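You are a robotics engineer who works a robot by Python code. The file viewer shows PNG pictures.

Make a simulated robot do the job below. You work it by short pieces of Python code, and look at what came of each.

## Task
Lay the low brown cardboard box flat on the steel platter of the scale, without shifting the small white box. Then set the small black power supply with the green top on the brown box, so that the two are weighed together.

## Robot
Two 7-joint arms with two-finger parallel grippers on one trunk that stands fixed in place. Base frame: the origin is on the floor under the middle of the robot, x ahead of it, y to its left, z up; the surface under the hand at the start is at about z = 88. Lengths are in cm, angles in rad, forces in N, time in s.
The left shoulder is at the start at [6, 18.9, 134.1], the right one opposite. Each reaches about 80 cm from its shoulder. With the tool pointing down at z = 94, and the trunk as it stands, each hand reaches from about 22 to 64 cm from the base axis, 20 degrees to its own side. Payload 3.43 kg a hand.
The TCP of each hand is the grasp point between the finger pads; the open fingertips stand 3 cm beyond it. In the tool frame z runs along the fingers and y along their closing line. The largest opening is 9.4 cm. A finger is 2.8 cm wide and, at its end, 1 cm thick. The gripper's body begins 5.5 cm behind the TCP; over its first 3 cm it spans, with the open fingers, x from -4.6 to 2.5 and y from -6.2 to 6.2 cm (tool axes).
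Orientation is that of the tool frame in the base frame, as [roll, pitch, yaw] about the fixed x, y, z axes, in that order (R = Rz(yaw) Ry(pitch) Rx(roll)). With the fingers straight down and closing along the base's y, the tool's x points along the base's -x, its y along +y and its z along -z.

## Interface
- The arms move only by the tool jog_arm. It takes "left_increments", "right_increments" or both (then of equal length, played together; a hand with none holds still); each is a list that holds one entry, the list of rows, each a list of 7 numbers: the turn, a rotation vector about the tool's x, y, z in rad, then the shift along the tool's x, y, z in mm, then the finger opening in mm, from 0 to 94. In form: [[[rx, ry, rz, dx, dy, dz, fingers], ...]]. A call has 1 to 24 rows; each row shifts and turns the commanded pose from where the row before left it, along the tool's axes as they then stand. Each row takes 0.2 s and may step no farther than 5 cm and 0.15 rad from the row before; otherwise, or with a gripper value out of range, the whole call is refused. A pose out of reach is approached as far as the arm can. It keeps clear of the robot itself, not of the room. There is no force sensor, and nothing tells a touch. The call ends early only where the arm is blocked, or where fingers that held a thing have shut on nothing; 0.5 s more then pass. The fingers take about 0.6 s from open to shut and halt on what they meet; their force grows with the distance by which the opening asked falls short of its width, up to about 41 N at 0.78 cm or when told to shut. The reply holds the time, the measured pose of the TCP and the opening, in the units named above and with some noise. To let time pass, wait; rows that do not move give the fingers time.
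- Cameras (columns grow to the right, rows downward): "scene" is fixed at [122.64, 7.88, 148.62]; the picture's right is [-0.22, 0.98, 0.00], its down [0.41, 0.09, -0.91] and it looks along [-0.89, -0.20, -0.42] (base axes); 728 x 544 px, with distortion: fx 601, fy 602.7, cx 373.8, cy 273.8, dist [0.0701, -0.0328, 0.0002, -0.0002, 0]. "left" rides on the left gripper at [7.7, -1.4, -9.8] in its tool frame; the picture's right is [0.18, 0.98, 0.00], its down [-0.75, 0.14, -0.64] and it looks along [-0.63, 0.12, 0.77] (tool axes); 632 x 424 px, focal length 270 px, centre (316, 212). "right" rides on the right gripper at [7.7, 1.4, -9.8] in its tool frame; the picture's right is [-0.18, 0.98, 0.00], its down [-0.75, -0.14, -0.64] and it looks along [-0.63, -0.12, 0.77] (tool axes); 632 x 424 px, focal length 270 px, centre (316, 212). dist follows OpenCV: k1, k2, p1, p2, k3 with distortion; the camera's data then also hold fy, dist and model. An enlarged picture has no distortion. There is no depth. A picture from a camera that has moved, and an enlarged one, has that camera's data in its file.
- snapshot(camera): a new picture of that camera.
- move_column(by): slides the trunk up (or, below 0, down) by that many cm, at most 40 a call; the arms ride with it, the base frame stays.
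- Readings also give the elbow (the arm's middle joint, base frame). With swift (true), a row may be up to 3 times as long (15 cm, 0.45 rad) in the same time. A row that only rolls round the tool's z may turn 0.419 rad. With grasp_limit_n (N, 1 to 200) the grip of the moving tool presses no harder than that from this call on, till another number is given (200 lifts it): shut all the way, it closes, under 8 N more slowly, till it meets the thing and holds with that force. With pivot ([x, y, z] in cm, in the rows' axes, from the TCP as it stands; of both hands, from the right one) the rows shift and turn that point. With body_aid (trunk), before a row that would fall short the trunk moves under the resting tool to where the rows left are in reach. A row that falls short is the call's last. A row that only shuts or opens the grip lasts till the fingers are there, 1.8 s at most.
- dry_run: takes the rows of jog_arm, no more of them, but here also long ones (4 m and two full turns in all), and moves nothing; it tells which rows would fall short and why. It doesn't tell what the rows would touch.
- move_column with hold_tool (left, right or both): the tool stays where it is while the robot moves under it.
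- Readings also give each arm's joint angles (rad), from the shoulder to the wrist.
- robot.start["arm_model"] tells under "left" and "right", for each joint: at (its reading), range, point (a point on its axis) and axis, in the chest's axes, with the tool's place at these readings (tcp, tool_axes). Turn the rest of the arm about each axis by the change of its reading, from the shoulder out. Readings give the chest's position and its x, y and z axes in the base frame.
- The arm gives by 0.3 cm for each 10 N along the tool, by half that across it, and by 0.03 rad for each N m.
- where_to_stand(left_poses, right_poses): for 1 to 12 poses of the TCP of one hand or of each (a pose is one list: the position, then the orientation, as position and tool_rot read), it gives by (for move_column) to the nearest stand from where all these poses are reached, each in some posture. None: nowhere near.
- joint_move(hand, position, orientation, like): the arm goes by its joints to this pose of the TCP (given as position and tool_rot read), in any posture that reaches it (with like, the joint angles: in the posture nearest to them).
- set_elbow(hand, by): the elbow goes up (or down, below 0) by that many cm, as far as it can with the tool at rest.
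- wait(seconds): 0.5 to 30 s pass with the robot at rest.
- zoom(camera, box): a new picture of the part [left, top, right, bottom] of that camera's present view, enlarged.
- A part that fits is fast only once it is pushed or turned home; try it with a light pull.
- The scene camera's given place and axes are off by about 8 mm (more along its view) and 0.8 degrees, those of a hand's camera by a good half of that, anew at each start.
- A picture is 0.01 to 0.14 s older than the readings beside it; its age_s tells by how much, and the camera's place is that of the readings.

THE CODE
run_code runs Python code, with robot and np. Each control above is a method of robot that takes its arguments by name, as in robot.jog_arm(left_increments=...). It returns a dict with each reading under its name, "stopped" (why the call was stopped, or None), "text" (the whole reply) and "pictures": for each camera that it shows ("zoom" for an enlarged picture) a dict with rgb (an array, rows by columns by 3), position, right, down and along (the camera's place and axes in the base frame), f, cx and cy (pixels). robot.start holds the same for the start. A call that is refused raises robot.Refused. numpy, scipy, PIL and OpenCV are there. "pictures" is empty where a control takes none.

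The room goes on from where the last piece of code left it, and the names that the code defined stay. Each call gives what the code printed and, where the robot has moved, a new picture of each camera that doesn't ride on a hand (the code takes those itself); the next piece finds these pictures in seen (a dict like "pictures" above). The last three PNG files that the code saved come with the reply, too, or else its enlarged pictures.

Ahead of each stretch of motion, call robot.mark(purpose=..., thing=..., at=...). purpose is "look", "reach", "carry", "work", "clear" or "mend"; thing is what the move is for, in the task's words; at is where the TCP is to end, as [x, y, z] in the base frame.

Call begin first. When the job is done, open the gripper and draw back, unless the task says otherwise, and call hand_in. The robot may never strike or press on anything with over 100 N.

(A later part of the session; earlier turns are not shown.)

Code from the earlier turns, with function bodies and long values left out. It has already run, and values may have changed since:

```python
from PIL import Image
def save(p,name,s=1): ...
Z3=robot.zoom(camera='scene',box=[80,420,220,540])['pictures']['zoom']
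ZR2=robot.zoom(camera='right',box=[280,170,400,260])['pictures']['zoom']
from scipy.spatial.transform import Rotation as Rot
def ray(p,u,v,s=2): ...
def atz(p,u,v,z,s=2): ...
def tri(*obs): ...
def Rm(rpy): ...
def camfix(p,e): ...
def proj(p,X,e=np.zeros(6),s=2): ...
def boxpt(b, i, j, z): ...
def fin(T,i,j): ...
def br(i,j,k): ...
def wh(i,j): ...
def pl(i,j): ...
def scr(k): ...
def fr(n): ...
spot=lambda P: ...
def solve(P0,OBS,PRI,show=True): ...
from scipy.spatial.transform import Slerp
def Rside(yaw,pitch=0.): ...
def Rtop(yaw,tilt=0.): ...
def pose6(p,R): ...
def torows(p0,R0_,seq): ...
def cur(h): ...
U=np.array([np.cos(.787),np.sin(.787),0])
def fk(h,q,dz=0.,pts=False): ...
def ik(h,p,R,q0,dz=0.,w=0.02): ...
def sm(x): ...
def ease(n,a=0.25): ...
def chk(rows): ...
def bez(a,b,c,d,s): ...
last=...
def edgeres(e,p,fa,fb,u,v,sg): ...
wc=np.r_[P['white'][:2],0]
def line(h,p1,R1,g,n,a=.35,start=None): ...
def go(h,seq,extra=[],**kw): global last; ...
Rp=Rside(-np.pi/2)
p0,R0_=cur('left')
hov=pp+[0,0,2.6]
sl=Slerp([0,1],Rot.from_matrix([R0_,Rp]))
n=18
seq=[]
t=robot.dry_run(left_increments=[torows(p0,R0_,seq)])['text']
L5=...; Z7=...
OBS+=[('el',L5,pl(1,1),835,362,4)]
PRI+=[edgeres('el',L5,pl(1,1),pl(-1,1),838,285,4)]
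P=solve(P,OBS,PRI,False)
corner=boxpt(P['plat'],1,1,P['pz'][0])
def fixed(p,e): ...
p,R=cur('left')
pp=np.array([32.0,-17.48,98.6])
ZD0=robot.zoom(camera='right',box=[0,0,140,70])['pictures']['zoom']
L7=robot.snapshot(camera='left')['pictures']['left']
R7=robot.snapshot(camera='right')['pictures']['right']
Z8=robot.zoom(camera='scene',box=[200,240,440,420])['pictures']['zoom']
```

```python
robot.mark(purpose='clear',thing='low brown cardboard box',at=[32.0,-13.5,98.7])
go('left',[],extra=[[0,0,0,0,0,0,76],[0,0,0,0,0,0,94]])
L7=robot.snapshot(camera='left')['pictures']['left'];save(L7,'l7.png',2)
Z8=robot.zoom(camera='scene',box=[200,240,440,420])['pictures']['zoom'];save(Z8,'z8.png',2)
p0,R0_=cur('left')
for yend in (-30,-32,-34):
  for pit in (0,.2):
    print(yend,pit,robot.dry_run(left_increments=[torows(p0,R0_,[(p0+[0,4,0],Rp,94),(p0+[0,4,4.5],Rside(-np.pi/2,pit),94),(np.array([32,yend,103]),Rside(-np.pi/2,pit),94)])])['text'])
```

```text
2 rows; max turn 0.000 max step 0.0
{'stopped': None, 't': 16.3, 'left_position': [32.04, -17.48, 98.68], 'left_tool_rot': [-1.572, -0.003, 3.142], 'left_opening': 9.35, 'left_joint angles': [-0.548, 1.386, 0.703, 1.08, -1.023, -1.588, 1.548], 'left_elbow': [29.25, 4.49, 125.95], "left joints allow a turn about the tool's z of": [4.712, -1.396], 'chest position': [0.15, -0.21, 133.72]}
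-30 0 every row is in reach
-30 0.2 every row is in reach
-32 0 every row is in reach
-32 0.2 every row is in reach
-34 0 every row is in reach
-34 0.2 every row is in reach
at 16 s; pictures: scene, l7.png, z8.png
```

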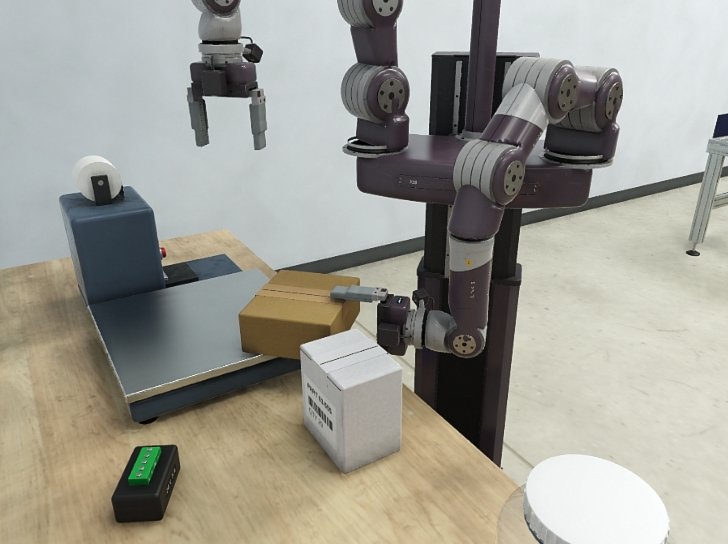

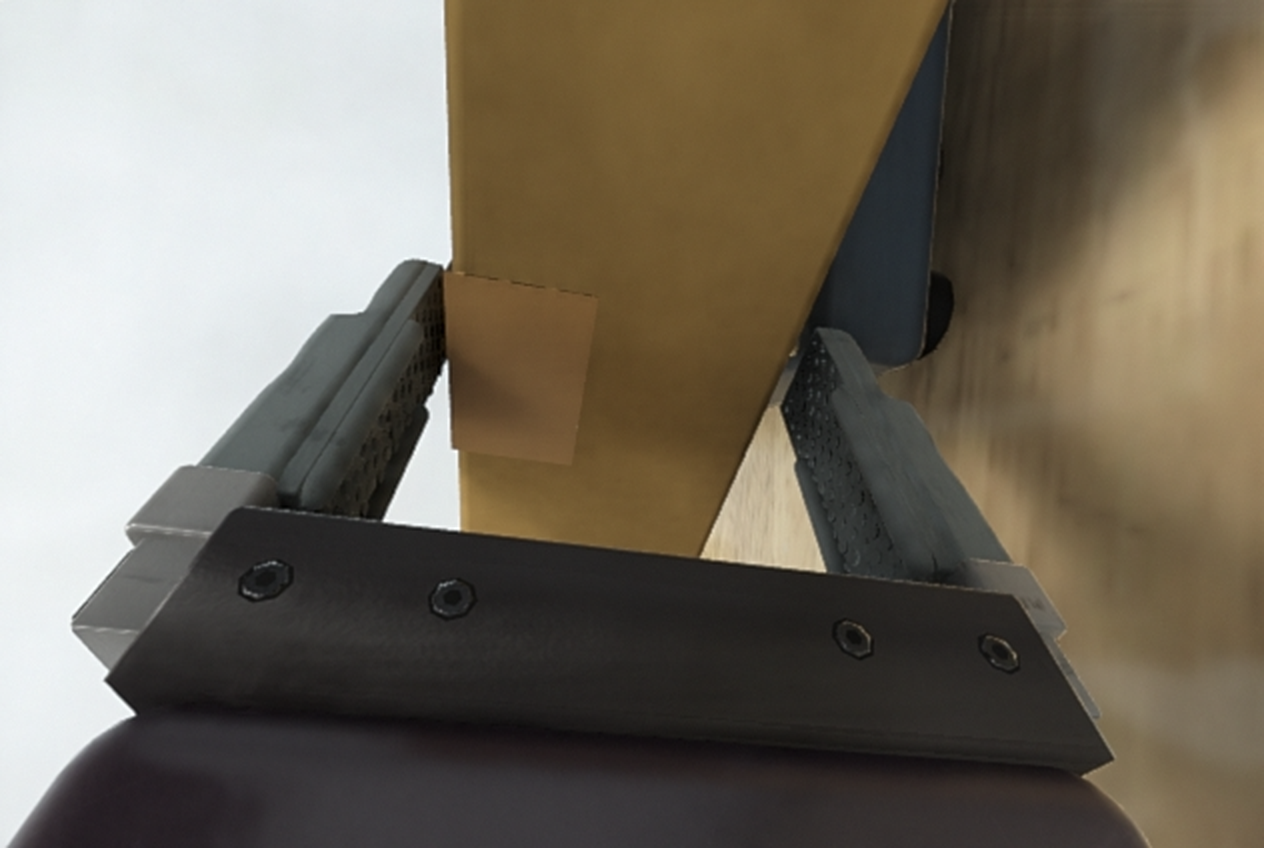

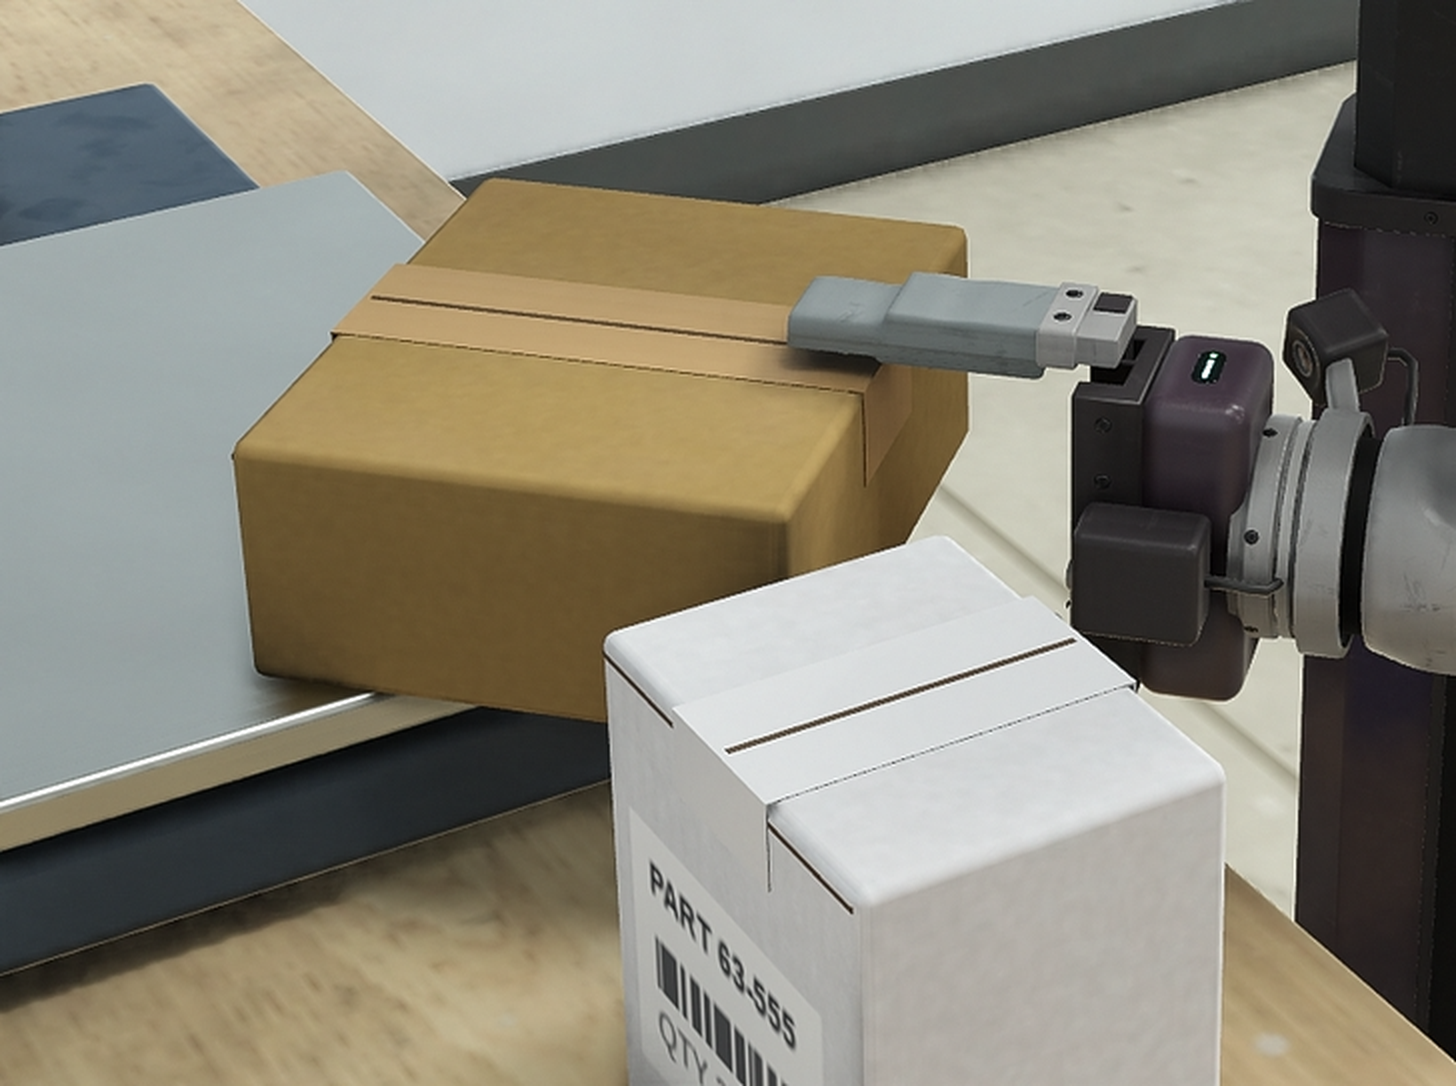

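```python
p0,R0_=cur('left')
seq=[(np.array([32.05,y,z]),Rp,94) for y,z in [(-16.9,98.7),(-15.7,98.7),(-14.4,98.8),(-13.7,99.5),(-13.5,100.9),(-13.5,102.3),(-13.7,103.1)]]
go('left',seq)
if last['stopped'] is None:
    robot.mark(purpose='work',thing='low brown cardboard box',at=[32.05,-33.5,103.2])
    go('left',line('left',[32.05,-33.5,103.2],Rp,94,16,.25))
R8=robot.snapshot(camera='right')['pictures']['right'];save(R8,'r8.png',2)
Z9=robot.zoom(camera='scene',box=[80,220,400,460])['pictures']['zoom'];save(Z9,'z9.png',2)
```

```text
7 rows; max turn 0.003 max step 14.1
{'stopped': None, 't': 18.2, 'left_position': [32.25, -13.61, 103.17], 'left_tool_rot': [-1.572, -0.003, -3.14], 'left_opening': 9.35, 'left_joint angles': [-0.428, 1.176, 0.794, 1.272, -1.143, -1.613, 1.482], 'left_elbow': [31.55, 6.98, 130.54], "left joints allow a turn about the tool's z of": [4.712, -1.571], 'chest position': [0.15, -0.18, 133.72]}
16 rows; max turn 0.000 max step 16.6
{'stopped': None, 't': 21.6, 'left_position': [31.66, -33.49, 103.22], 'left_tool_rot': [-1.563, -0.003, 3.14], 'left_opening': 9.34, 'left_joint angles': [-0.89, 1.396, 0.504, 0.944, -0.703, -1.351, 1.761], 'left_elbow': [24.3, -4.47, 128.48], "left joints allow a turn about the tool's z of": [4.712, -1.222], 'chest position': [0.12, -0.23, 133.73]}
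at 22 s; pictures: scene, r8.png, z9.png
```

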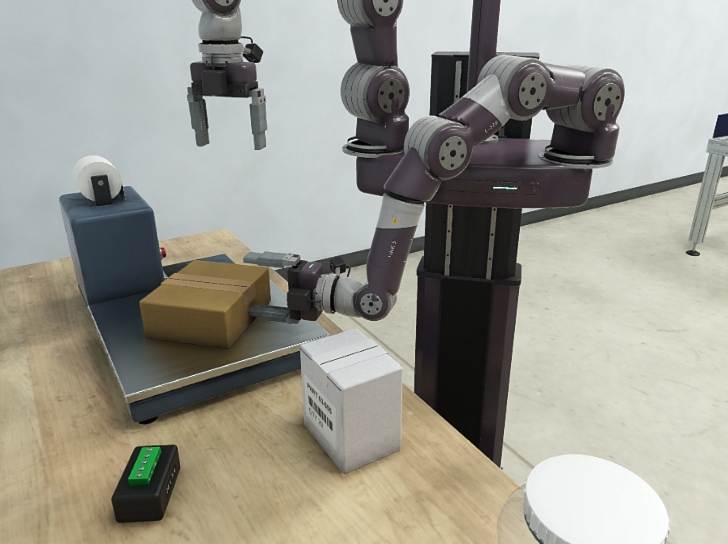

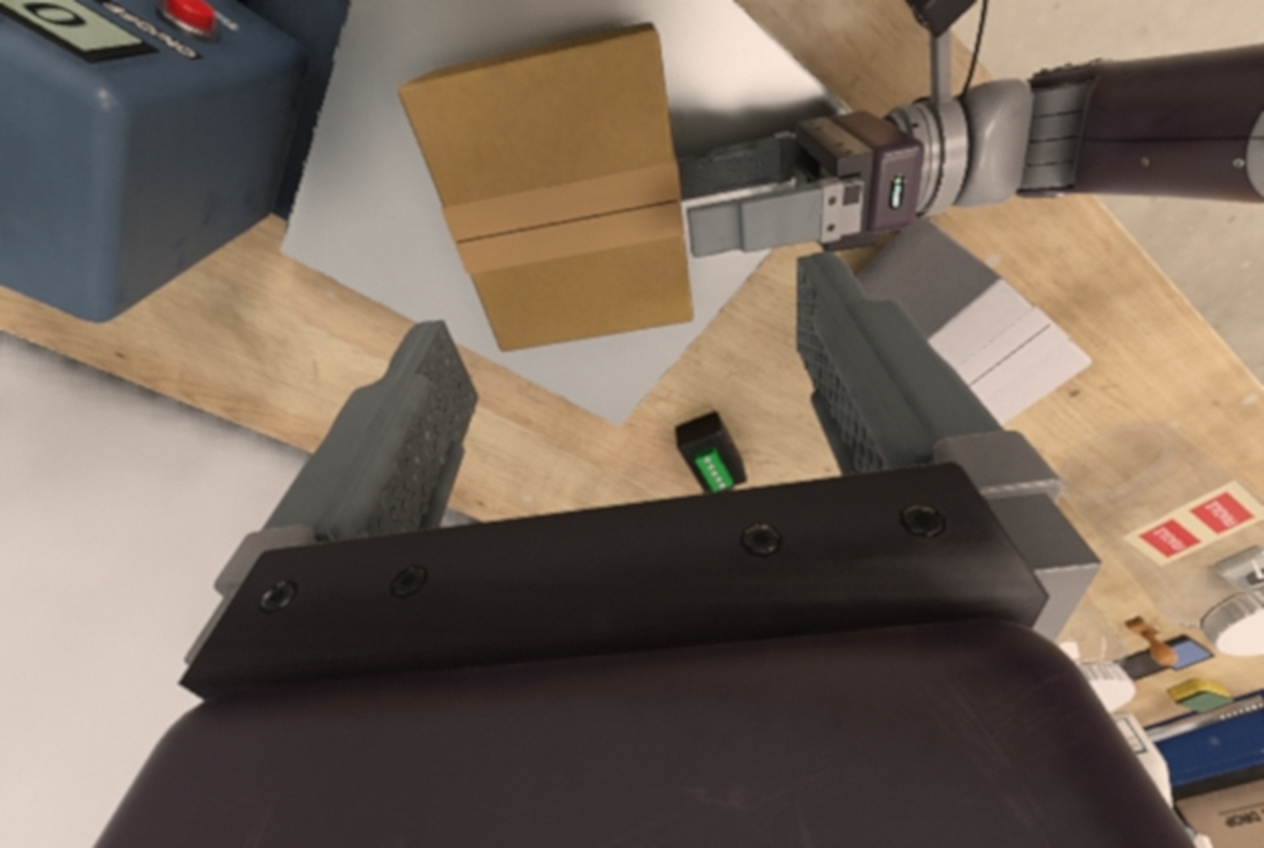

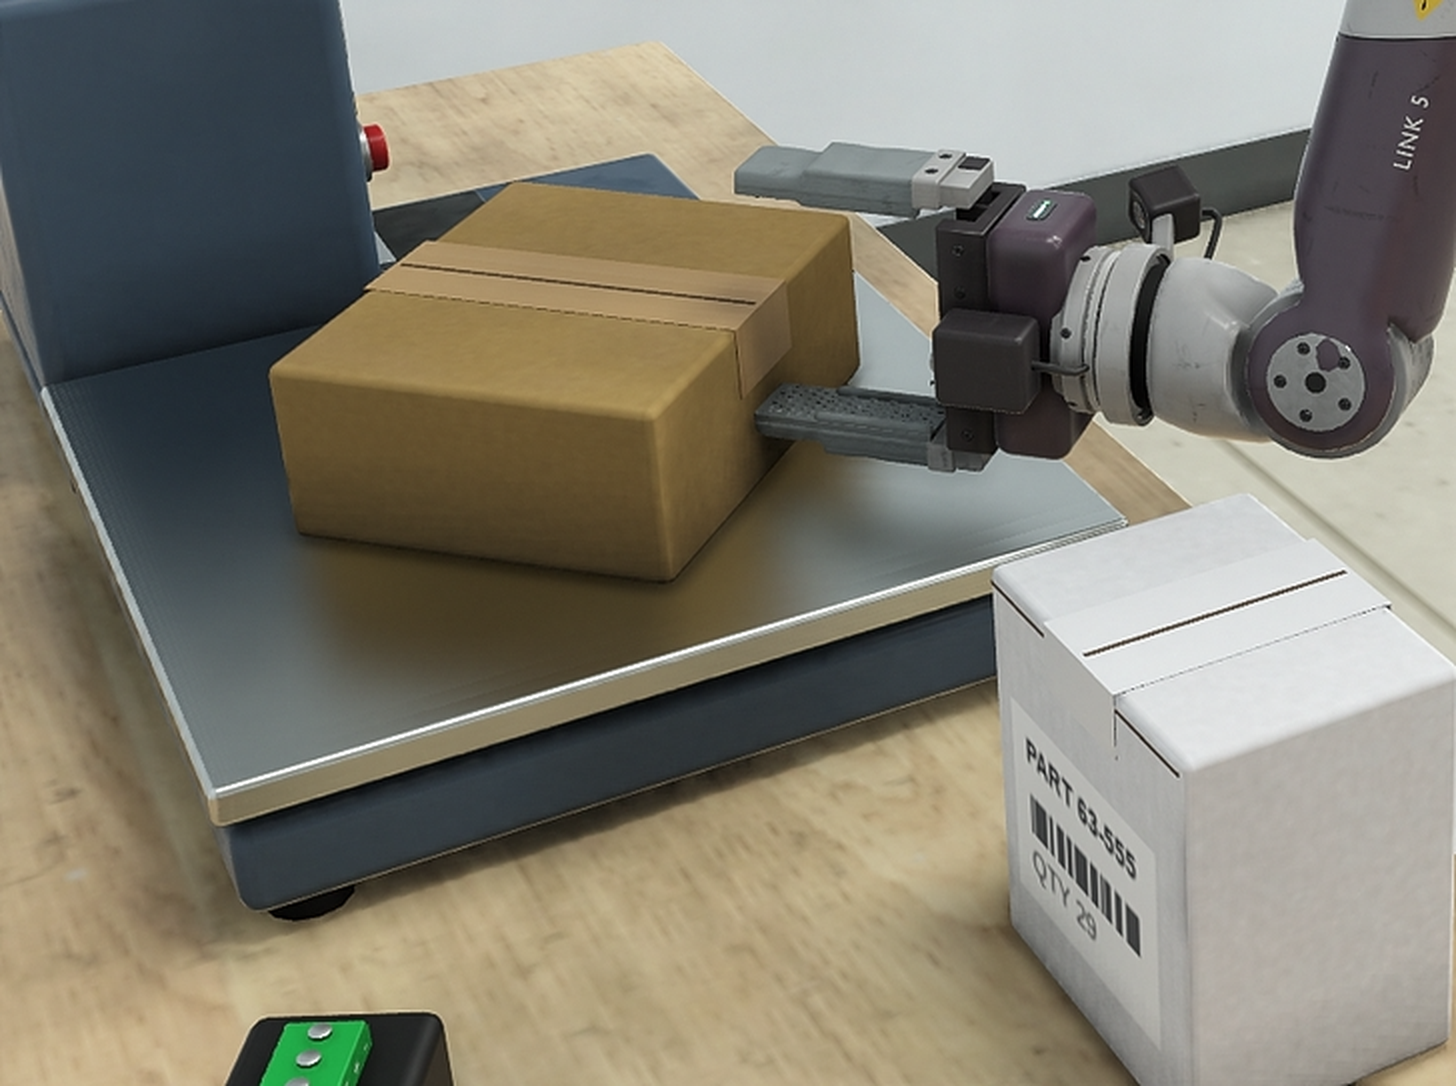

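```python
P['psb']=np.array([67.2,-35.8,.288,9,5.2]);P['psz']=np.array([92.6])
def pb(i,j,k): return lambda P:boxpt(P['psb'],i,j,P['psz'][0] if k else P['tz'][0])
OBS+=[('es',Z3,pb(1,-1,1),378,700,10),('es',Z3,pb(1,1,1),803,685,10),('es',Z3,pb(-1,1,1),963,226,10),('es',Z3,pb(-1,-1,1),590,238,10),('es',Z3,pb(1,-1,0),432,928,10),('es',Z3,pb(1,1,0),840,910,10),('es',Z3,pb(-1,1,0),1000,432,10),
('er',ZR2,pb(-1,-1,0),603,400,6),('er',ZR2,pb(-1,1,0),803,327,6),('er',ZR2,pb(-1,1,1),822,430,6),('er',ZR2,pb(-1,-1,1),613,507,6),('er',ZR2,pb(1,1,1),953,668,6)]
P['b2']=np.array([32,-44.4,0,18.85,15.8]);P['b2z']=np.array([102.3])
def b2(i,j): return lambda P:boxpt(P['b2'],i,j,P['b2z'][0])
OBS+=[('es',Z9,b2(1,-1),267,370,4),('es',Z9,b2(1,1),656,415,4),('es',Z9,b2(-1,1),851,212,4),('es',Z9,b2(-1,-1),507,180,4),
('er',R8,b2(-1,-1),398,91,3),('er',R8,b2(-1,1),657,27,3),('er',R8,b2(1,1),694,320,3),('er',R8,b2(1,-1),501,352,3)]
P=solve(P,OBS,PRI,False)
for k in('psb','psz','ps','b2','b2z','tz','pz'):print(k,np.round(P[k],3))
yaw=.288;ax=np.array([np.cos(yaw),np.sin(yaw),0])
Rps=Rtop(yaw,.5);gps=np.r_[P['psb'][:2],92.05]-ax*.6
print(gps)
print(robot.where_to_stand(right_poses=[pose6(gps,Rps)])['text'])
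for dz in (-12,-15,-18):
    q,e=ik('right',gps,Rps,np.array([.4,1.2,.3,.5,0,0.3,0]),dz);print(dz,q,round(e,2))
    for yw in (0.288,0,-.4,-.78):
        q2,e=ik('right',np.array([31.4,-44.4,106.3]),Rtop(yw,.5),q,dz);print('   ',yw,q2,round(e,2),fk('right',q2,dz,True)[2][5])
    print('  left',ik('left',np.array([33,-10,108.]),Rp,np.array(last['left_joint angles']),dz))
print(robot.dry_run(right_increments=[torows(*cur('right'),[(gps-Rps[:,2]*9+[0,0,16],Rps,80),(gps,Rps,80)])])['text'])
```

```text
psb [ 67.18 -35.83   0.29   9.6    5.71]
psz [92.36]
ps [ 67.2  -35.87   0.29   1.21  93.73]
b2 [ 31.57 -44.42   0.01  18.73  15.87]
b2z [102.48]
tz [88.12]
pz [94.98]
[ 66.61 -36.    92.05]
by: -20.0
-12 [ 0.37  1.25  0.5   0.38  0.49  0.68 -0.99] 0.0
    0.288 [ 1.06 -0.1   1.08  1.52  0.82  0.69 -2.  ] 0.0 [ 21.97 -47.19 124.29]
    0 [ 1.02 -0.23  1.18  1.57  0.92  0.54 -1.8 ] 0.0 [ 21.57 -44.4  124.29]
    -0.4 [ 0.92 -0.28  1.14  1.72  1.11  0.27 -1.56] 0.0 [ 22.34 -40.57 124.29]
    -0.78 [ 0.79 -0.03  0.74  2.03 -0.04 -0.1   0.03] 0.0 [ 24.41 -37.49 124.29]
  left (array([-0.3 ,  0.63,  0.72,  1.82, -1.27, -1.58,  1.54]), 3.221366348267193e-05)
-15 [ 0.37  1.15  0.52  0.44  0.48  0.69 -0.98] 0.0
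    0.288 [ 1.06 -0.13  1.    1.57  0.76  0.74 -1.93] 0.0 [ 21.97 -47.19 124.29]
    0 [ 1.02 -0.24  1.06  1.64  0.85  0.58 -1.72] 0.0 [ 21.57 -44.4  124.29]
    -0.4 [ 0.92 -0.28  1.    1.8   0.93  0.3  -1.38] 0.0 [ 22.34 -40.57 124.29]
    -0.78 [ 0.79  0.04  0.48  2.18 -0.08 -0.05  0.07] 0.0 [ 24.41 -37.49 124.29]
  left (array([-0.3 ,  0.54,  0.68,  1.9 , -1.27, -1.56,  1.59]), 3.383513477021632e-05)
-18 [ 0.37  1.06  0.52  0.5   0.47  0.71 -0.96] 0.0
    0.288 [ 1.06 -0.15  0.91  1.6   0.71  0.8  -1.86] 0.0 [ 21.97 -47.19 124.29]
    0 [ 1.02 -0.25  0.94  1.7   0.77  0.62 -1.63] 0.0 [ 21.57 -44.4  124.29]
    -0.4 [ 0.92 -0.28  0.87  1.86  0.77  0.35 -1.21] 0.0 [ 22.34 -40.58 124.29]
    -0.78 [ 0.79 -0.22  0.72  2.    0.03  0.14 -0.04] 0.0 [ 24.41 -37.49 124.29]
  left (array([-0.3 ,  0.46,  0.63,  1.97, -1.27, -1.55,  1.65]), 3.550097742981265e-05)
every row is in reach
at 22 s; pictures: scene
```

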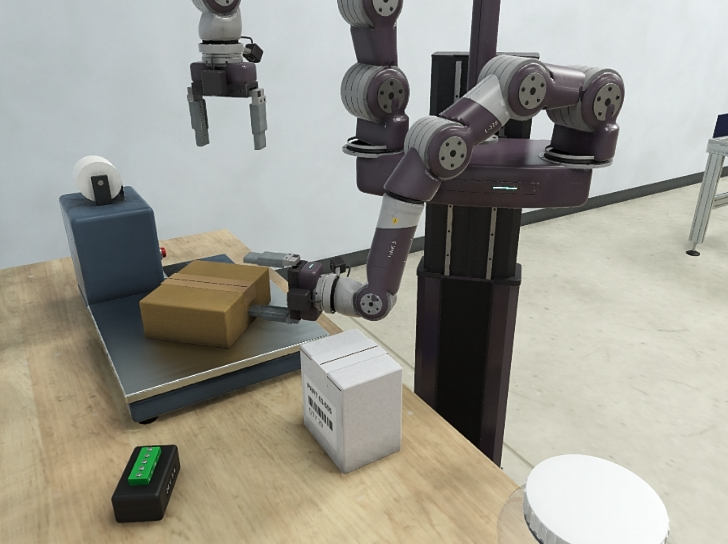

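```python
for t in (.4,.5,.55):
    Rt=Rtop(yaw,t)
    for d in ([0,0,0],[1,0,-.5],[2,0,-1]):
        print(t,d,robot.dry_run(right_increments=[torows(*cur('right'),[(gps-Rt[:,2]*9,Rt,80),(gps+d,Rt,80)])])['text'])
print(robot.dry_run(left_increments=[torows(*cur('left'),[(np.array([32,-22,104]),Rp,94),(np.array([32,-6,108]),Rp,94)])])['text'])
```

```text
0.4 [0, 0, 0] right hand would fall short: row 2 (row 2: the arm is stretched; short by 1.9 cm and 0.0 rad; the last pose is in reach with the trunk moved by -5.0 cm; with body_aid the robot looks for a place from which the rows are in reach)
0.4 [1, 0, -0.5] right hand would fall short: row 2 (row 2: the arm is stretched; short by 3.4 cm and 0.0 rad; the last pose is in reach with the trunk moved by -10.0 cm; with body_aid the robot looks for a place from which the rows are in reach)
0.4 [2, 0, -1] right hand would fall short: row 2 (row 2: the arm is stretched; short by 4.7 cm and 0.0 rad; the last pose is in reach with the trunk moved by -15.0 cm; with body_aid the robot looks for a place from which the rows are in reach)
0.5 [0, 0, 0] every row is in reach
0.5 [1, 0, -0.5] right hand would fall short: row 2 (row 2: the arm is stretched; short by 1.8 cm and 0.0 rad; the last pose is in reach with the trunk moved by -5.0 cm; with body_aid the robot looks for a place from which the rows are in reach)
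0.5 [2, 0, -1] right hand would fall short: row 2 (row 2: the arm is stretched; short by 3.0 cm and 0.0 rad; the last pose is in reach with the trunk moved by -10.0 cm; with body_aid the robot looks for a place from which the rows are in reach)
0.55 [0, 0, 0] every row is in reach
0.55 [1, 0, -0.5] right hand would fall short: row 2 (row 2: the arm is stretched; short by 1.0 cm and 0.0 rad; the last pose is in reach with the trunk moved by -5.0 cm; with body_aid the robot looks for a place from which the rows are in reach)
0.55 [2, 0, -1] right hand would fall short: row 2 (row 2: the arm is stretched; short by 2.4 cm and 0.0 rad; the last pose is in reach with the trunk moved by -5.0 cm; with body_aid the robot looks for a place from which the rows are in reach)
every row is in reach
at 22 s; pictures: scene
```

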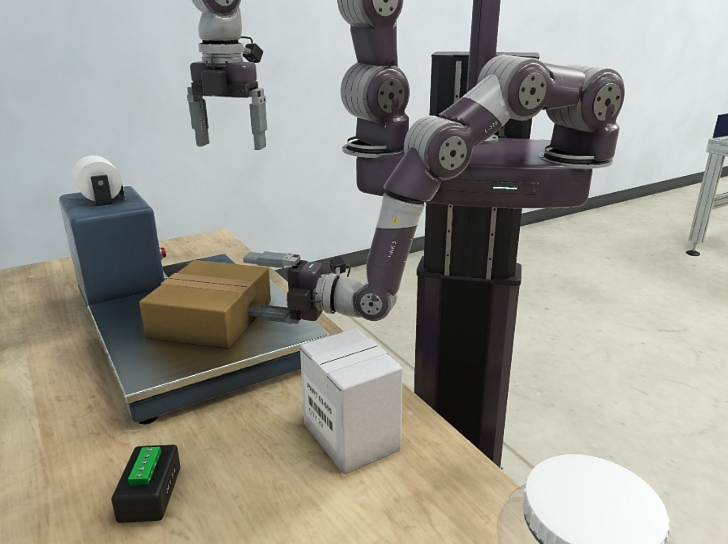

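```python
p0,R0_=cur('left');park=np.array([32,-8,108.])
robot.mark(purpose='clear',thing='low brown cardboard box',at=[float(a) for a in park])
go('left',[(bez(p0,p0+[0,8,0],park+[0,-8,-2],park,s),R0_,94) for s in ease(11,.3)])
Rps=Rtop(yaw,.5);gps=np.r_[P['psb'][:2],92.05]-ax*.6
pre=gps+np.array([-2.0*ax[0],-2.0*ax[1],8.5])
robot.mark(purpose='reach',thing='small black power supply with the green top',at=[float(a) for a in gps])
seq=line('right',pre+[0,0,12],Rps,85,15,.3)
t=robot.dry_run(right_increments=[torows(*cur('right'),seq)])['text'];print(t)
if 'every row' in t and last['stopped'] is None:
    go('right',seq)
    last=robot.move_column(by=-12,hold_tool='left');print(last['text'])
R9=robot.snapshot(camera='right')['pictures']['right'];save(R9,'r9.png',2)
Z10=robot.zoom(camera='scene',box=[20,320,300,540])['pictures']['zoom'];save(Z10,'z10.png',2)
```

```text
11 rows; max turn 0.000 max step 34.7
{'stopped': None, 't': 24.2, 'left_position': [32.14, -7.98, 108.17], 'left_tool_rot': [-1.563, -0.003, -3.141], 'left_opening': 9.35, 'left_joint angles': [-0.239, 0.967, 0.864, 1.463, -1.335, -1.614, 1.422], 'left_elbow': [32.5, 12.15, 135.33], "left joints allow a turn about the tool's z of": [4.712, -1.571], 'chest position': [0.18, -0.16, 133.76]}
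every row is in reach
15 rows; max turn 0.055 max step 39.2
{'stopped': None, 't': 28.3, 'right_position': [64.44, -36.53, 112.87], 'right_tool_rot': [3.14, 0.498, -2.855], 'right_opening': 8.49, 'right_joint angles': [0.394, 1.058, 0.066, 1.124, 0.588, 0.576, -1.131], 'right_elbow': [33.43, -30.18, 145.32], "right joints allow a turn about the tool's z of": [4.014, -1.92], 'chest position': [0.29, -0.03, 133.99]}
t: 32.3
left_position: [32.09, -7.99, 108.2]
left_tool_rot: [-1.563, -0.003, 3.14]
left_opening: 9.35
left_joint angles: [-0.241, 0.564, 0.876, 1.758, -1.332, -1.592, 1.517]
left_elbow: [30.06, 13.15, 135.23]
right_position: [64.51, -36.49, 100.85]
right_tool_rot: [3.14, 0.498, -2.855]
right_opening: 8.49
right_joint angles: [0.394, 1.037, 0.188, 1.03, 0.593, 0.571, -1.138]
right_elbow: [33.43, -30.32, 133.57]
trunk travel left (down, up): [-79.0, 20.0]
chest position: [0.21, -0.23, 123.26]
chest axes: [[1.0, 0.0, -0.0021], [0.0, 1.0, 0.0009], [0.0021, -0.0009, 1.0]]
at 32 s; pictures: scene, r9.png, z10.png
```

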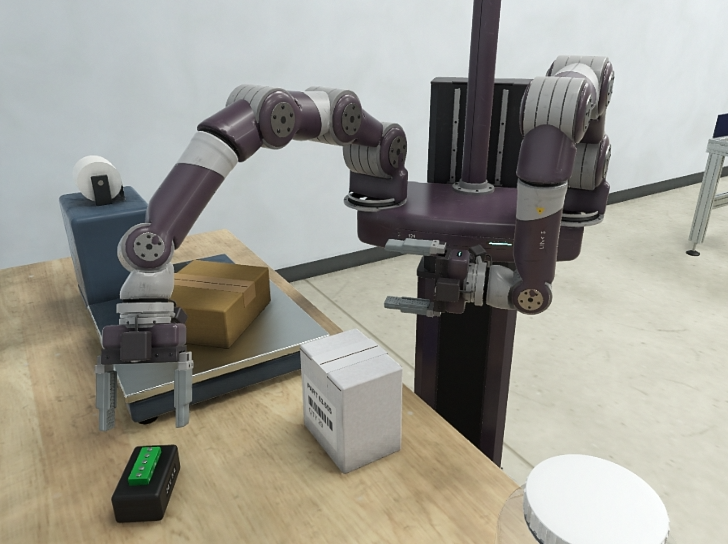

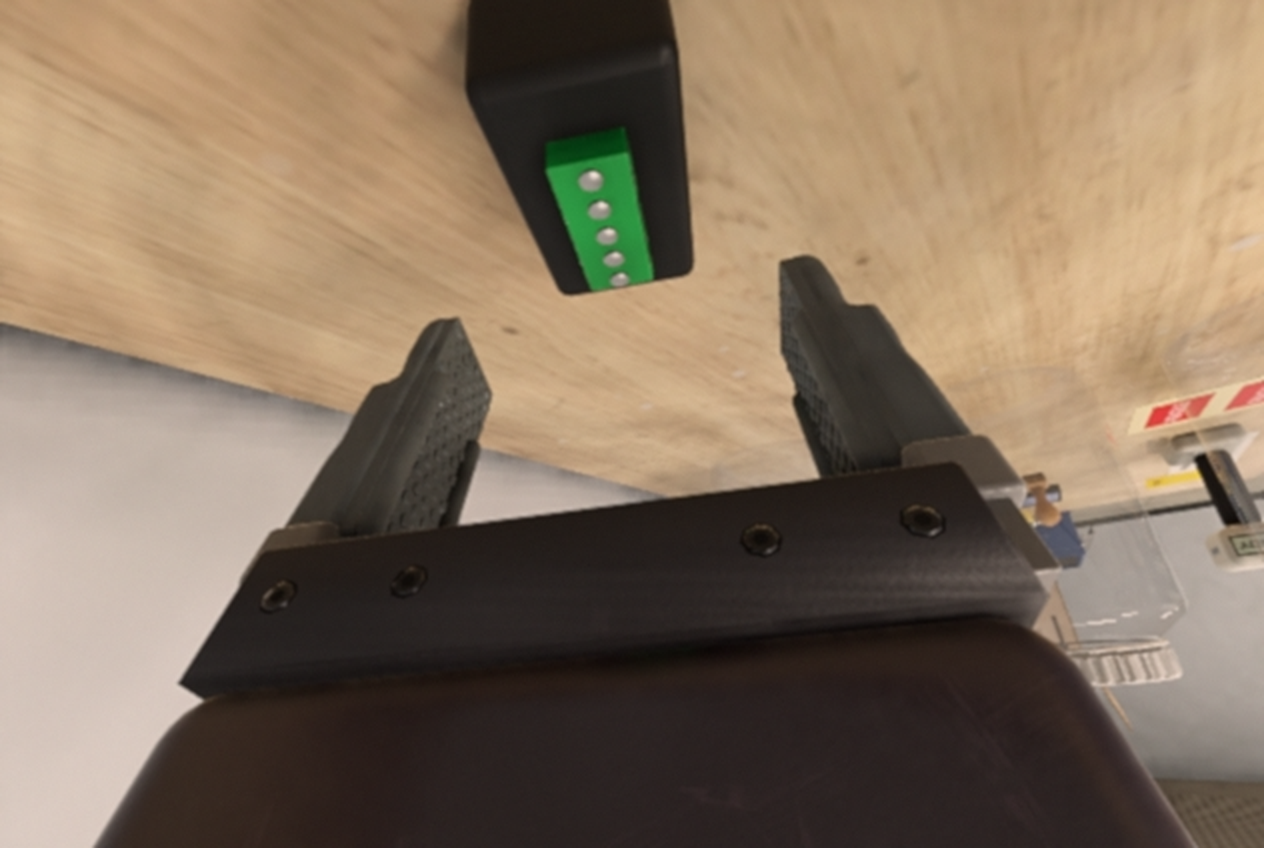

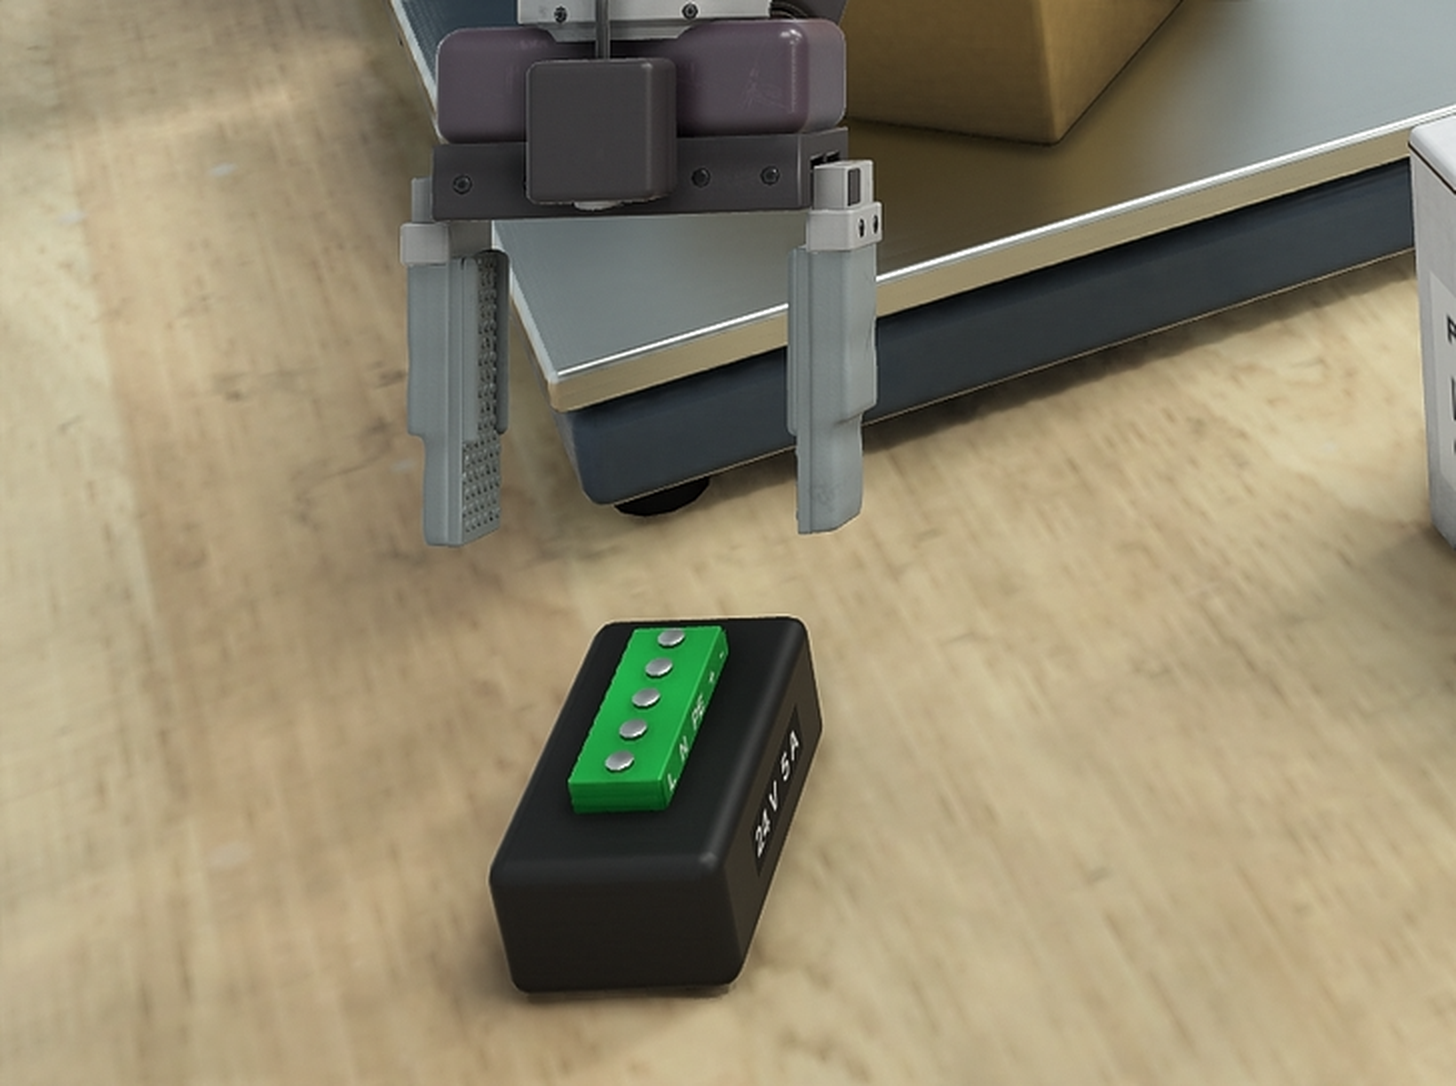

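```python
TR1=cur('right')
def fin2(T,i,j,op): return lambda P:T[0]+T[1]@((P['fin']+[0,(op-9.4)/2,0])*[i,j,1])
for k,a in zip(range(-2,3),[(590,180),(599,209),(607,236),(613,259),(620,280)]):
    print(proj(R9,scr(k)(P),P['er']),a);OBS+=[('er',R9,scr(k),*a,3)]
OBS+=[('es',Z10,fin2(TR1,-1,-1,8.49),463,544,3),('es',Z10,fin2(TR1,1,-1,8.49),499,526,3),('es',Z10,fin2(TR1,-1,1,8.49),799,532,3)]
P=solve(P,OBS,PRI,False)
for k in('psb','psz','ps','b2','b2z','tz'):print(k,np.round(P[k],3))
g2=np.r_[P['ps'][:2],92.0]-ax*.6;print(g2,gps)
seq=line('right',g2,Rps,85,8)
t=robot.dry_run(right_increments=[torows(*cur('right'),seq)])['text'];print(t)
if 'every row' in t and np.linalg.norm(g2-gps)<.7:
    go('right',seq)
    if last['stopped'] is None and np.linalg.norm(cur('right')[0]-g2)<.6:
        go('right',[],extra=[[0,0,0,0,0,0,0]])
R10=robot.snapshot(camera='right')['pictures']['right'];save(R10,'r10.png',2)
Z11=robot.zoom(camera='scene',box=[20,320,300,540])['pictures']['zoom'];save(Z11,'z11.png',2)
```

```text
[606.83 185.21] (590, 180)
[614.33 214.43] (599, 209)
[620.9  240.08] (607, 236)
[626.72 262.76] (613, 259)
[631.9  282.96] (620, 280)
psb [ 67.1  -36.09   0.29   9.64   5.73]
psz [92.21]
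ps [ 67.11 -36.16   0.28   1.21  93.57]
b2 [ 31.42 -44.51   0.01  18.81  15.96]
b2z [102.37]
tz [87.99]
[ 66.53 -36.33  92.  ] [ 66.61 -36.    92.05]
every row is in reach
8 rows; max turn 0.000 max step 17.4
{'stopped': 'stopped in row 6 (right hand): the arm was blocked; the commanded pose is now the measured one', 't': 33.7, 'right_position': [65.49, -36.53, 97.0], 'right_tool_rot': [3.14, 0.498, -2.855], 'right_opening': 8.49, 'right_joint angles': [0.387, 1.166, 0.173, 0.923, 0.6, 0.559, -1.138], 'right_elbow': [34.5, -30.61, 129.9], "right joints allow a turn about the tool's z of": [4.014, -1.92], 'chest position': [0.22, -0.24, 123.26]}
at 34 s; pictures: scene, r10.png, z11.png
```

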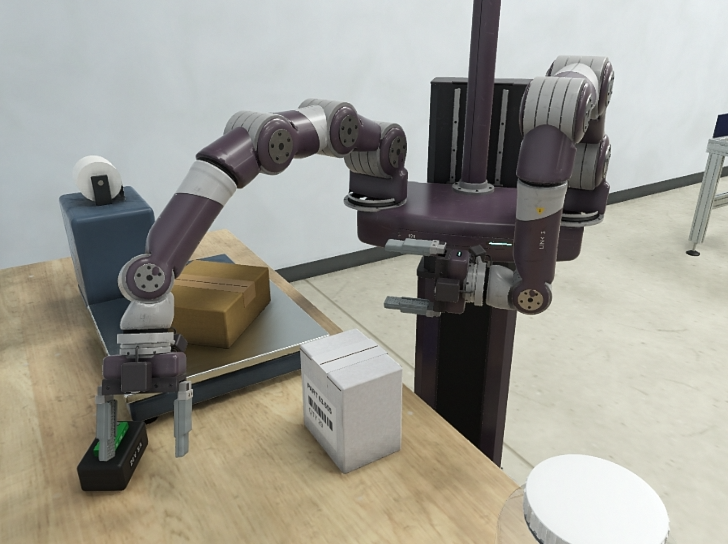

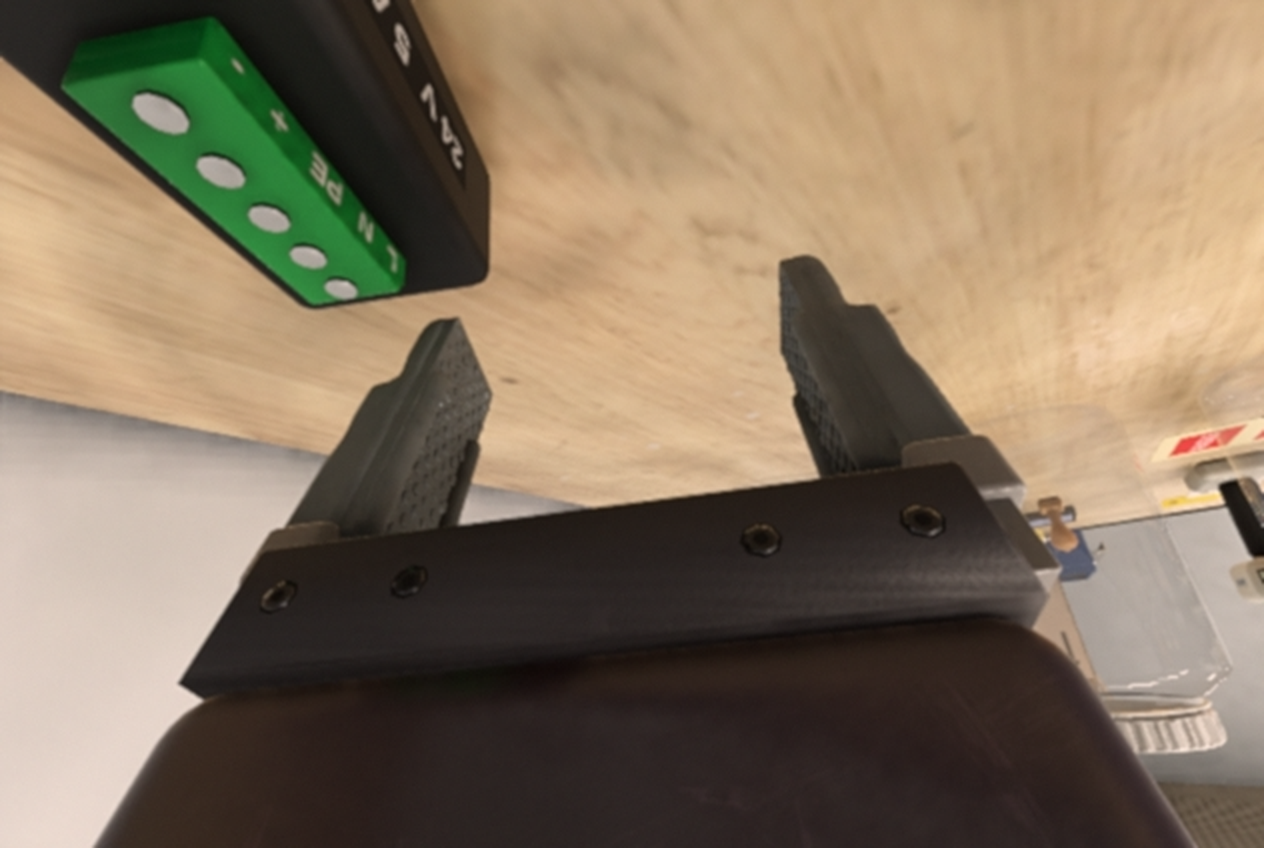

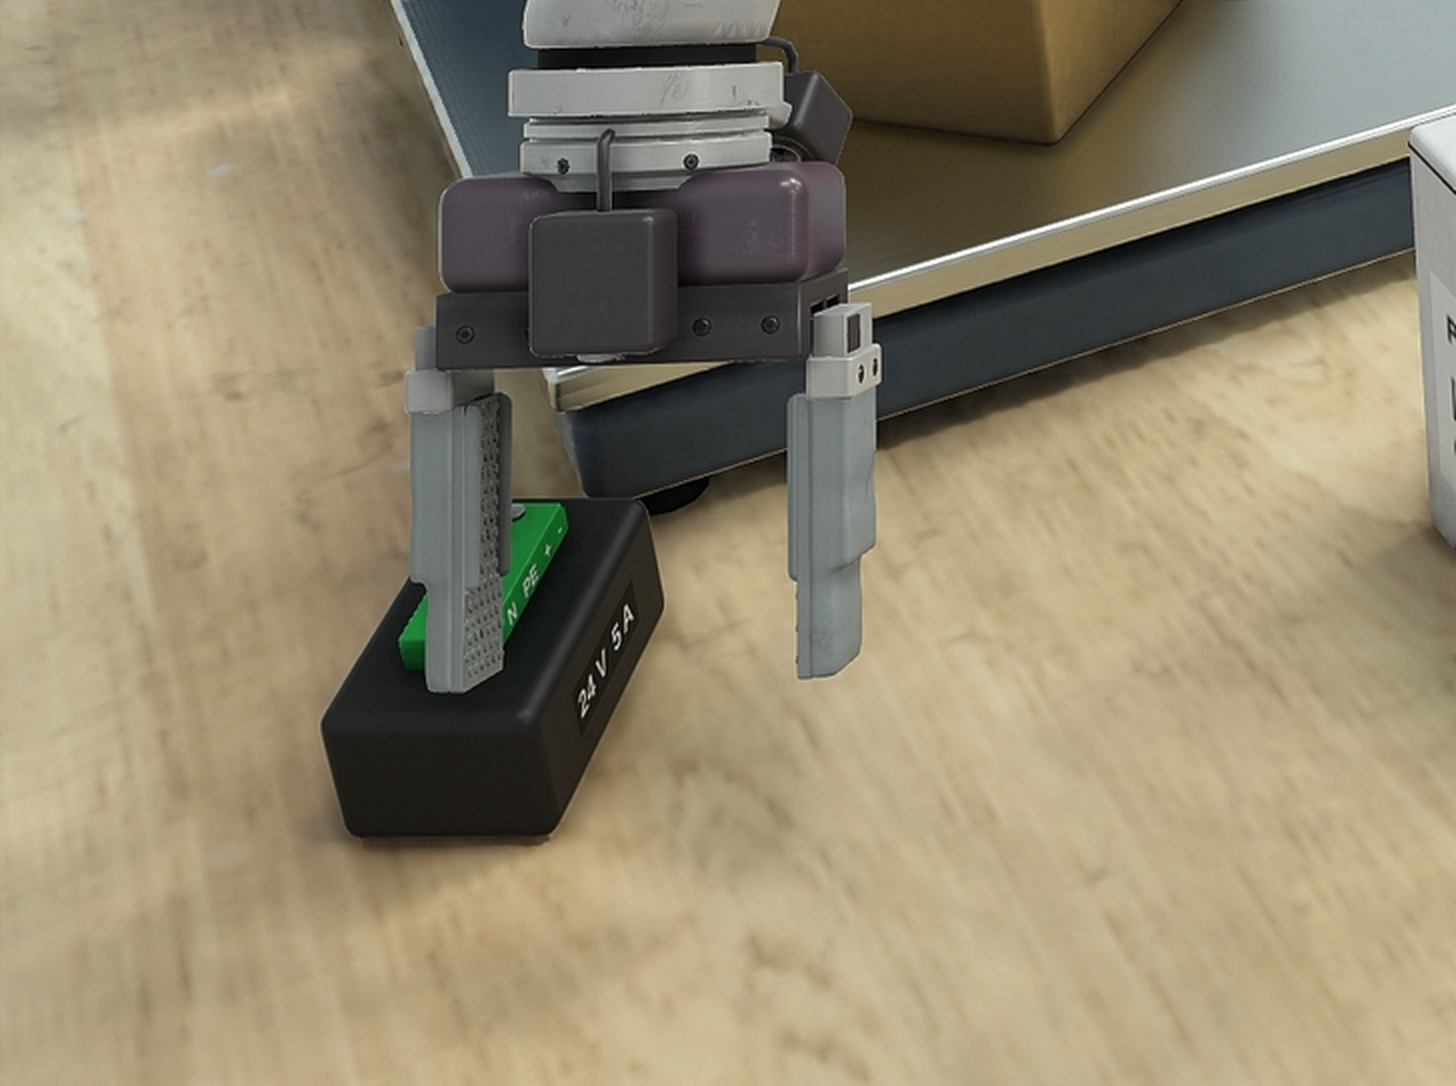

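```python
R11=robot.snapshot(camera='right')['pictures']['right']
Z12=robot.zoom(camera='scene',box=[20,320,300,540])['pictures']['zoom']
print('still?',np.abs(Z12['rgb'].astype(int)-Z11['rgb']).mean(),np.abs(R11['rgb'].astype(int)-R10['rgb']).mean())
fR=fixed(R10,'er');fS=fixed(Z11,'es');fS0=fixed(Z10,'es')
sc=np.array([atz(fR,*a,P['ps'][4]) for a in [(160,112),(220,170),(269,217),(307,256),(340,289)]]);print(sc,sc.mean(0),np.arctan2(*(sc[-1]-sc[0])[[1,0]]))
new=np.array([atz(fS,*a,P['psz'][0]) for a in [(317,722),(535,722),(650,498)]]);old=np.array([atz(fS0,*a,P['psz'][0]) for a in [(486,872),(718,866),(805,614)]])
print(new,old,new-old,sep='\n');print((new[0]+new[2])/2,np.arctan2(*(new[1]-new[2])[[1,0]]),np.arctan2(*(old[1]-old[2])[[1,0]]))
print(atz(fS,553,836,88),atz(fS0,736,987,88),atz(fS,665,612,88),atz(fS0,823,725,88))
print(boxpt(P['plat'],1,-1,95))
Z13=robot.zoom(camera='scene',box=[40,220,420,510])['pictures']['zoom'];save(Z13,'z13.png',2)
```

```text
still? 0.8089208980092958 4.866438032401879
[[ 61.08 -44.63  93.57]
 [ 62.25 -44.34  93.57]
 [ 63.43 -44.04  93.57]
 [ 64.63 -43.79  93.57]
 [ 65.85 -43.51  93.57]] [ 63.45 -44.06  93.57] 0.23065735961002343
[[ 68.75 -45.35  92.21]
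 [ 67.36 -39.59  92.21]
 [ 57.99 -41.98  92.21]]
[[ 72.52 -37.54  92.21]
 [ 70.95 -31.89  92.21]
 [ 61.65 -34.73  92.21]]
[[-3.77 -7.81  0.  ]
 [-3.59 -7.7   0.  ]
 [-3.66 -7.25  0.  ]]
[ 63.37 -43.66  92.21] 0.24904536762581286 0.2959987281179238
[ 67.27 -39.88  88.  ] [ 70.95 -32.03  88.  ] [ 58.15 -42.07  88.  ] [ 61.51 -34.83  88.  ]
[ 56.55 -45.79  95.  ]
at 34 s; pictures: z13.png
```

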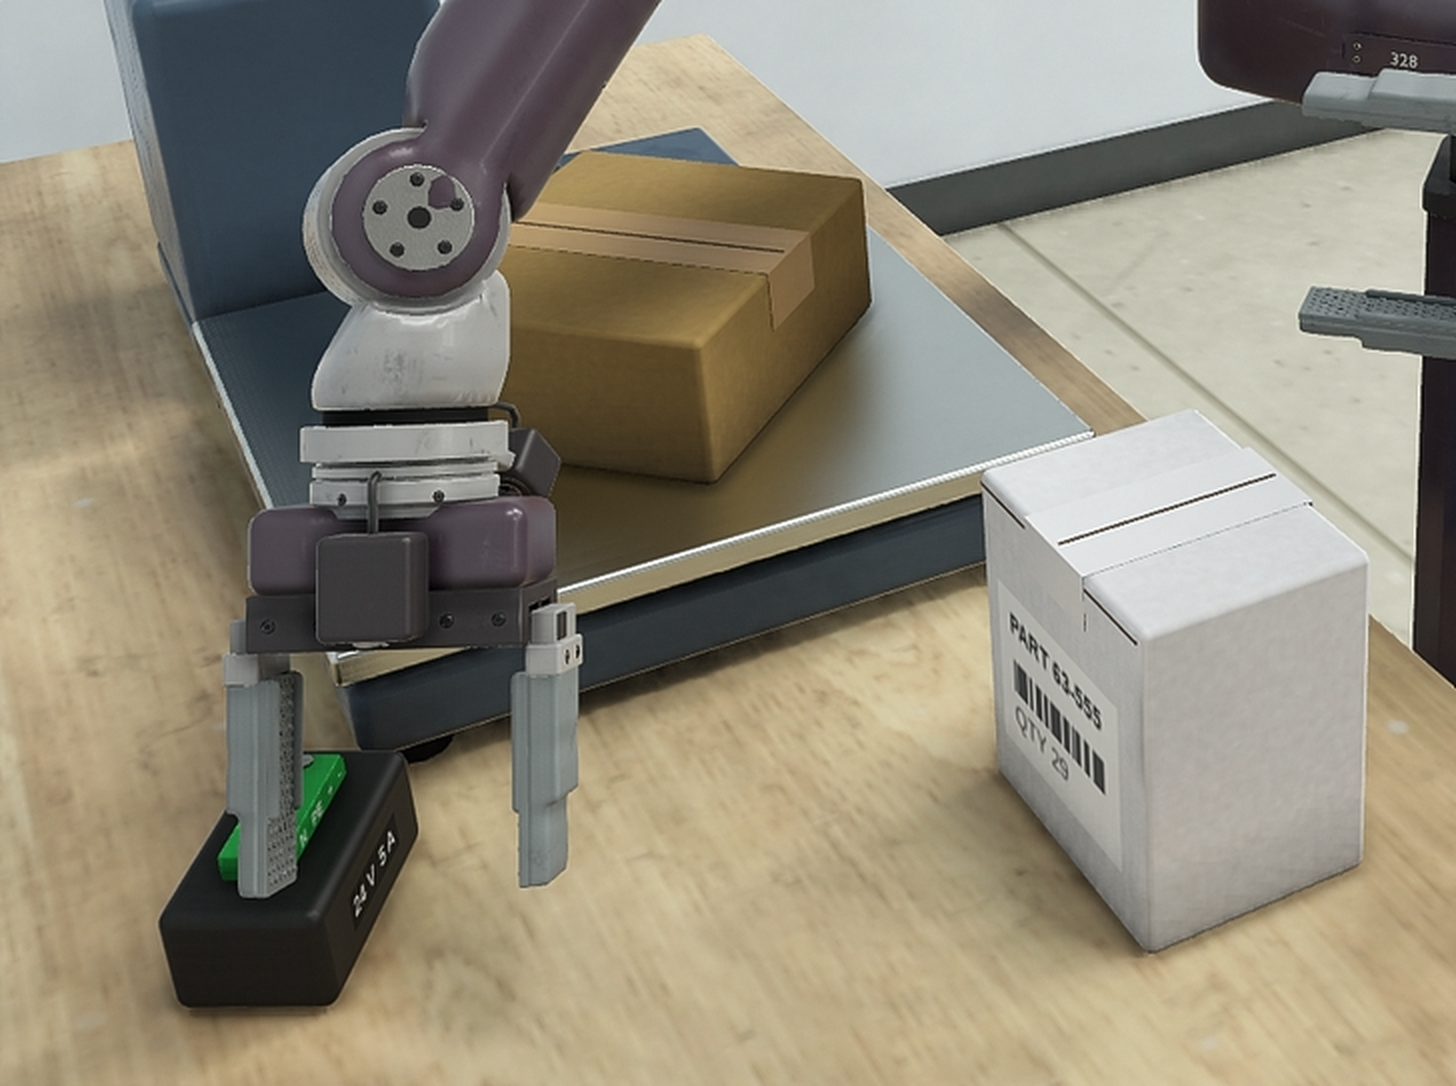

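```python
yaw=.24;ax=np.array([np.cos(yaw),np.sin(yaw),0]);pc=np.array([63.45,-43.9,0])
for t in (.25,.3,.35,.4):
    Rt=Rtop(yaw,t);g3=pc+[0,0,92.1]-ax*.5
    print(t,'camera low point z',(g3+Rt@np.array([8.9,1.6,-8.8]))[2].round(1))
    for d in ([0,0,0],[.6,0,-.4]):
        print('  ',d,robot.dry_run(right_increments=[torows(*cur('right'),[(g3+[0,0,7],Rt,90),(g3+d,Rt,90)])])['text'])
```

```text
0.25 camera low point z 98.4
   [0, 0, 0] every row is in reach
   [0.6, 0, -0.4] right hand would fall short: row 2 (row 2: joint 6 at its end (1 is at the shoulder); short by 4.8 cm and 0.0 rad; no clear posture reaches the last pose from here; it does with the tool turned by [-0.122, -0.227, -0.052] rad about the base axes; with body_aid the robot looks for a place from which the rows are in reach)
0.3 camera low point z 97.9
   [0, 0, 0] every row is in reach
   [0.6, 0, -0.4] every row is in reach
0.35 camera low point z 97.3
   [0, 0, 0] every row is in reach
   [0.6, 0, -0.4] every row is in reach
0.4 camera low point z 96.7
   [0, 0, 0] every row is in reach
   [0.6, 0, -0.4] every row is in reach
at 34 s; pictures: scene
```

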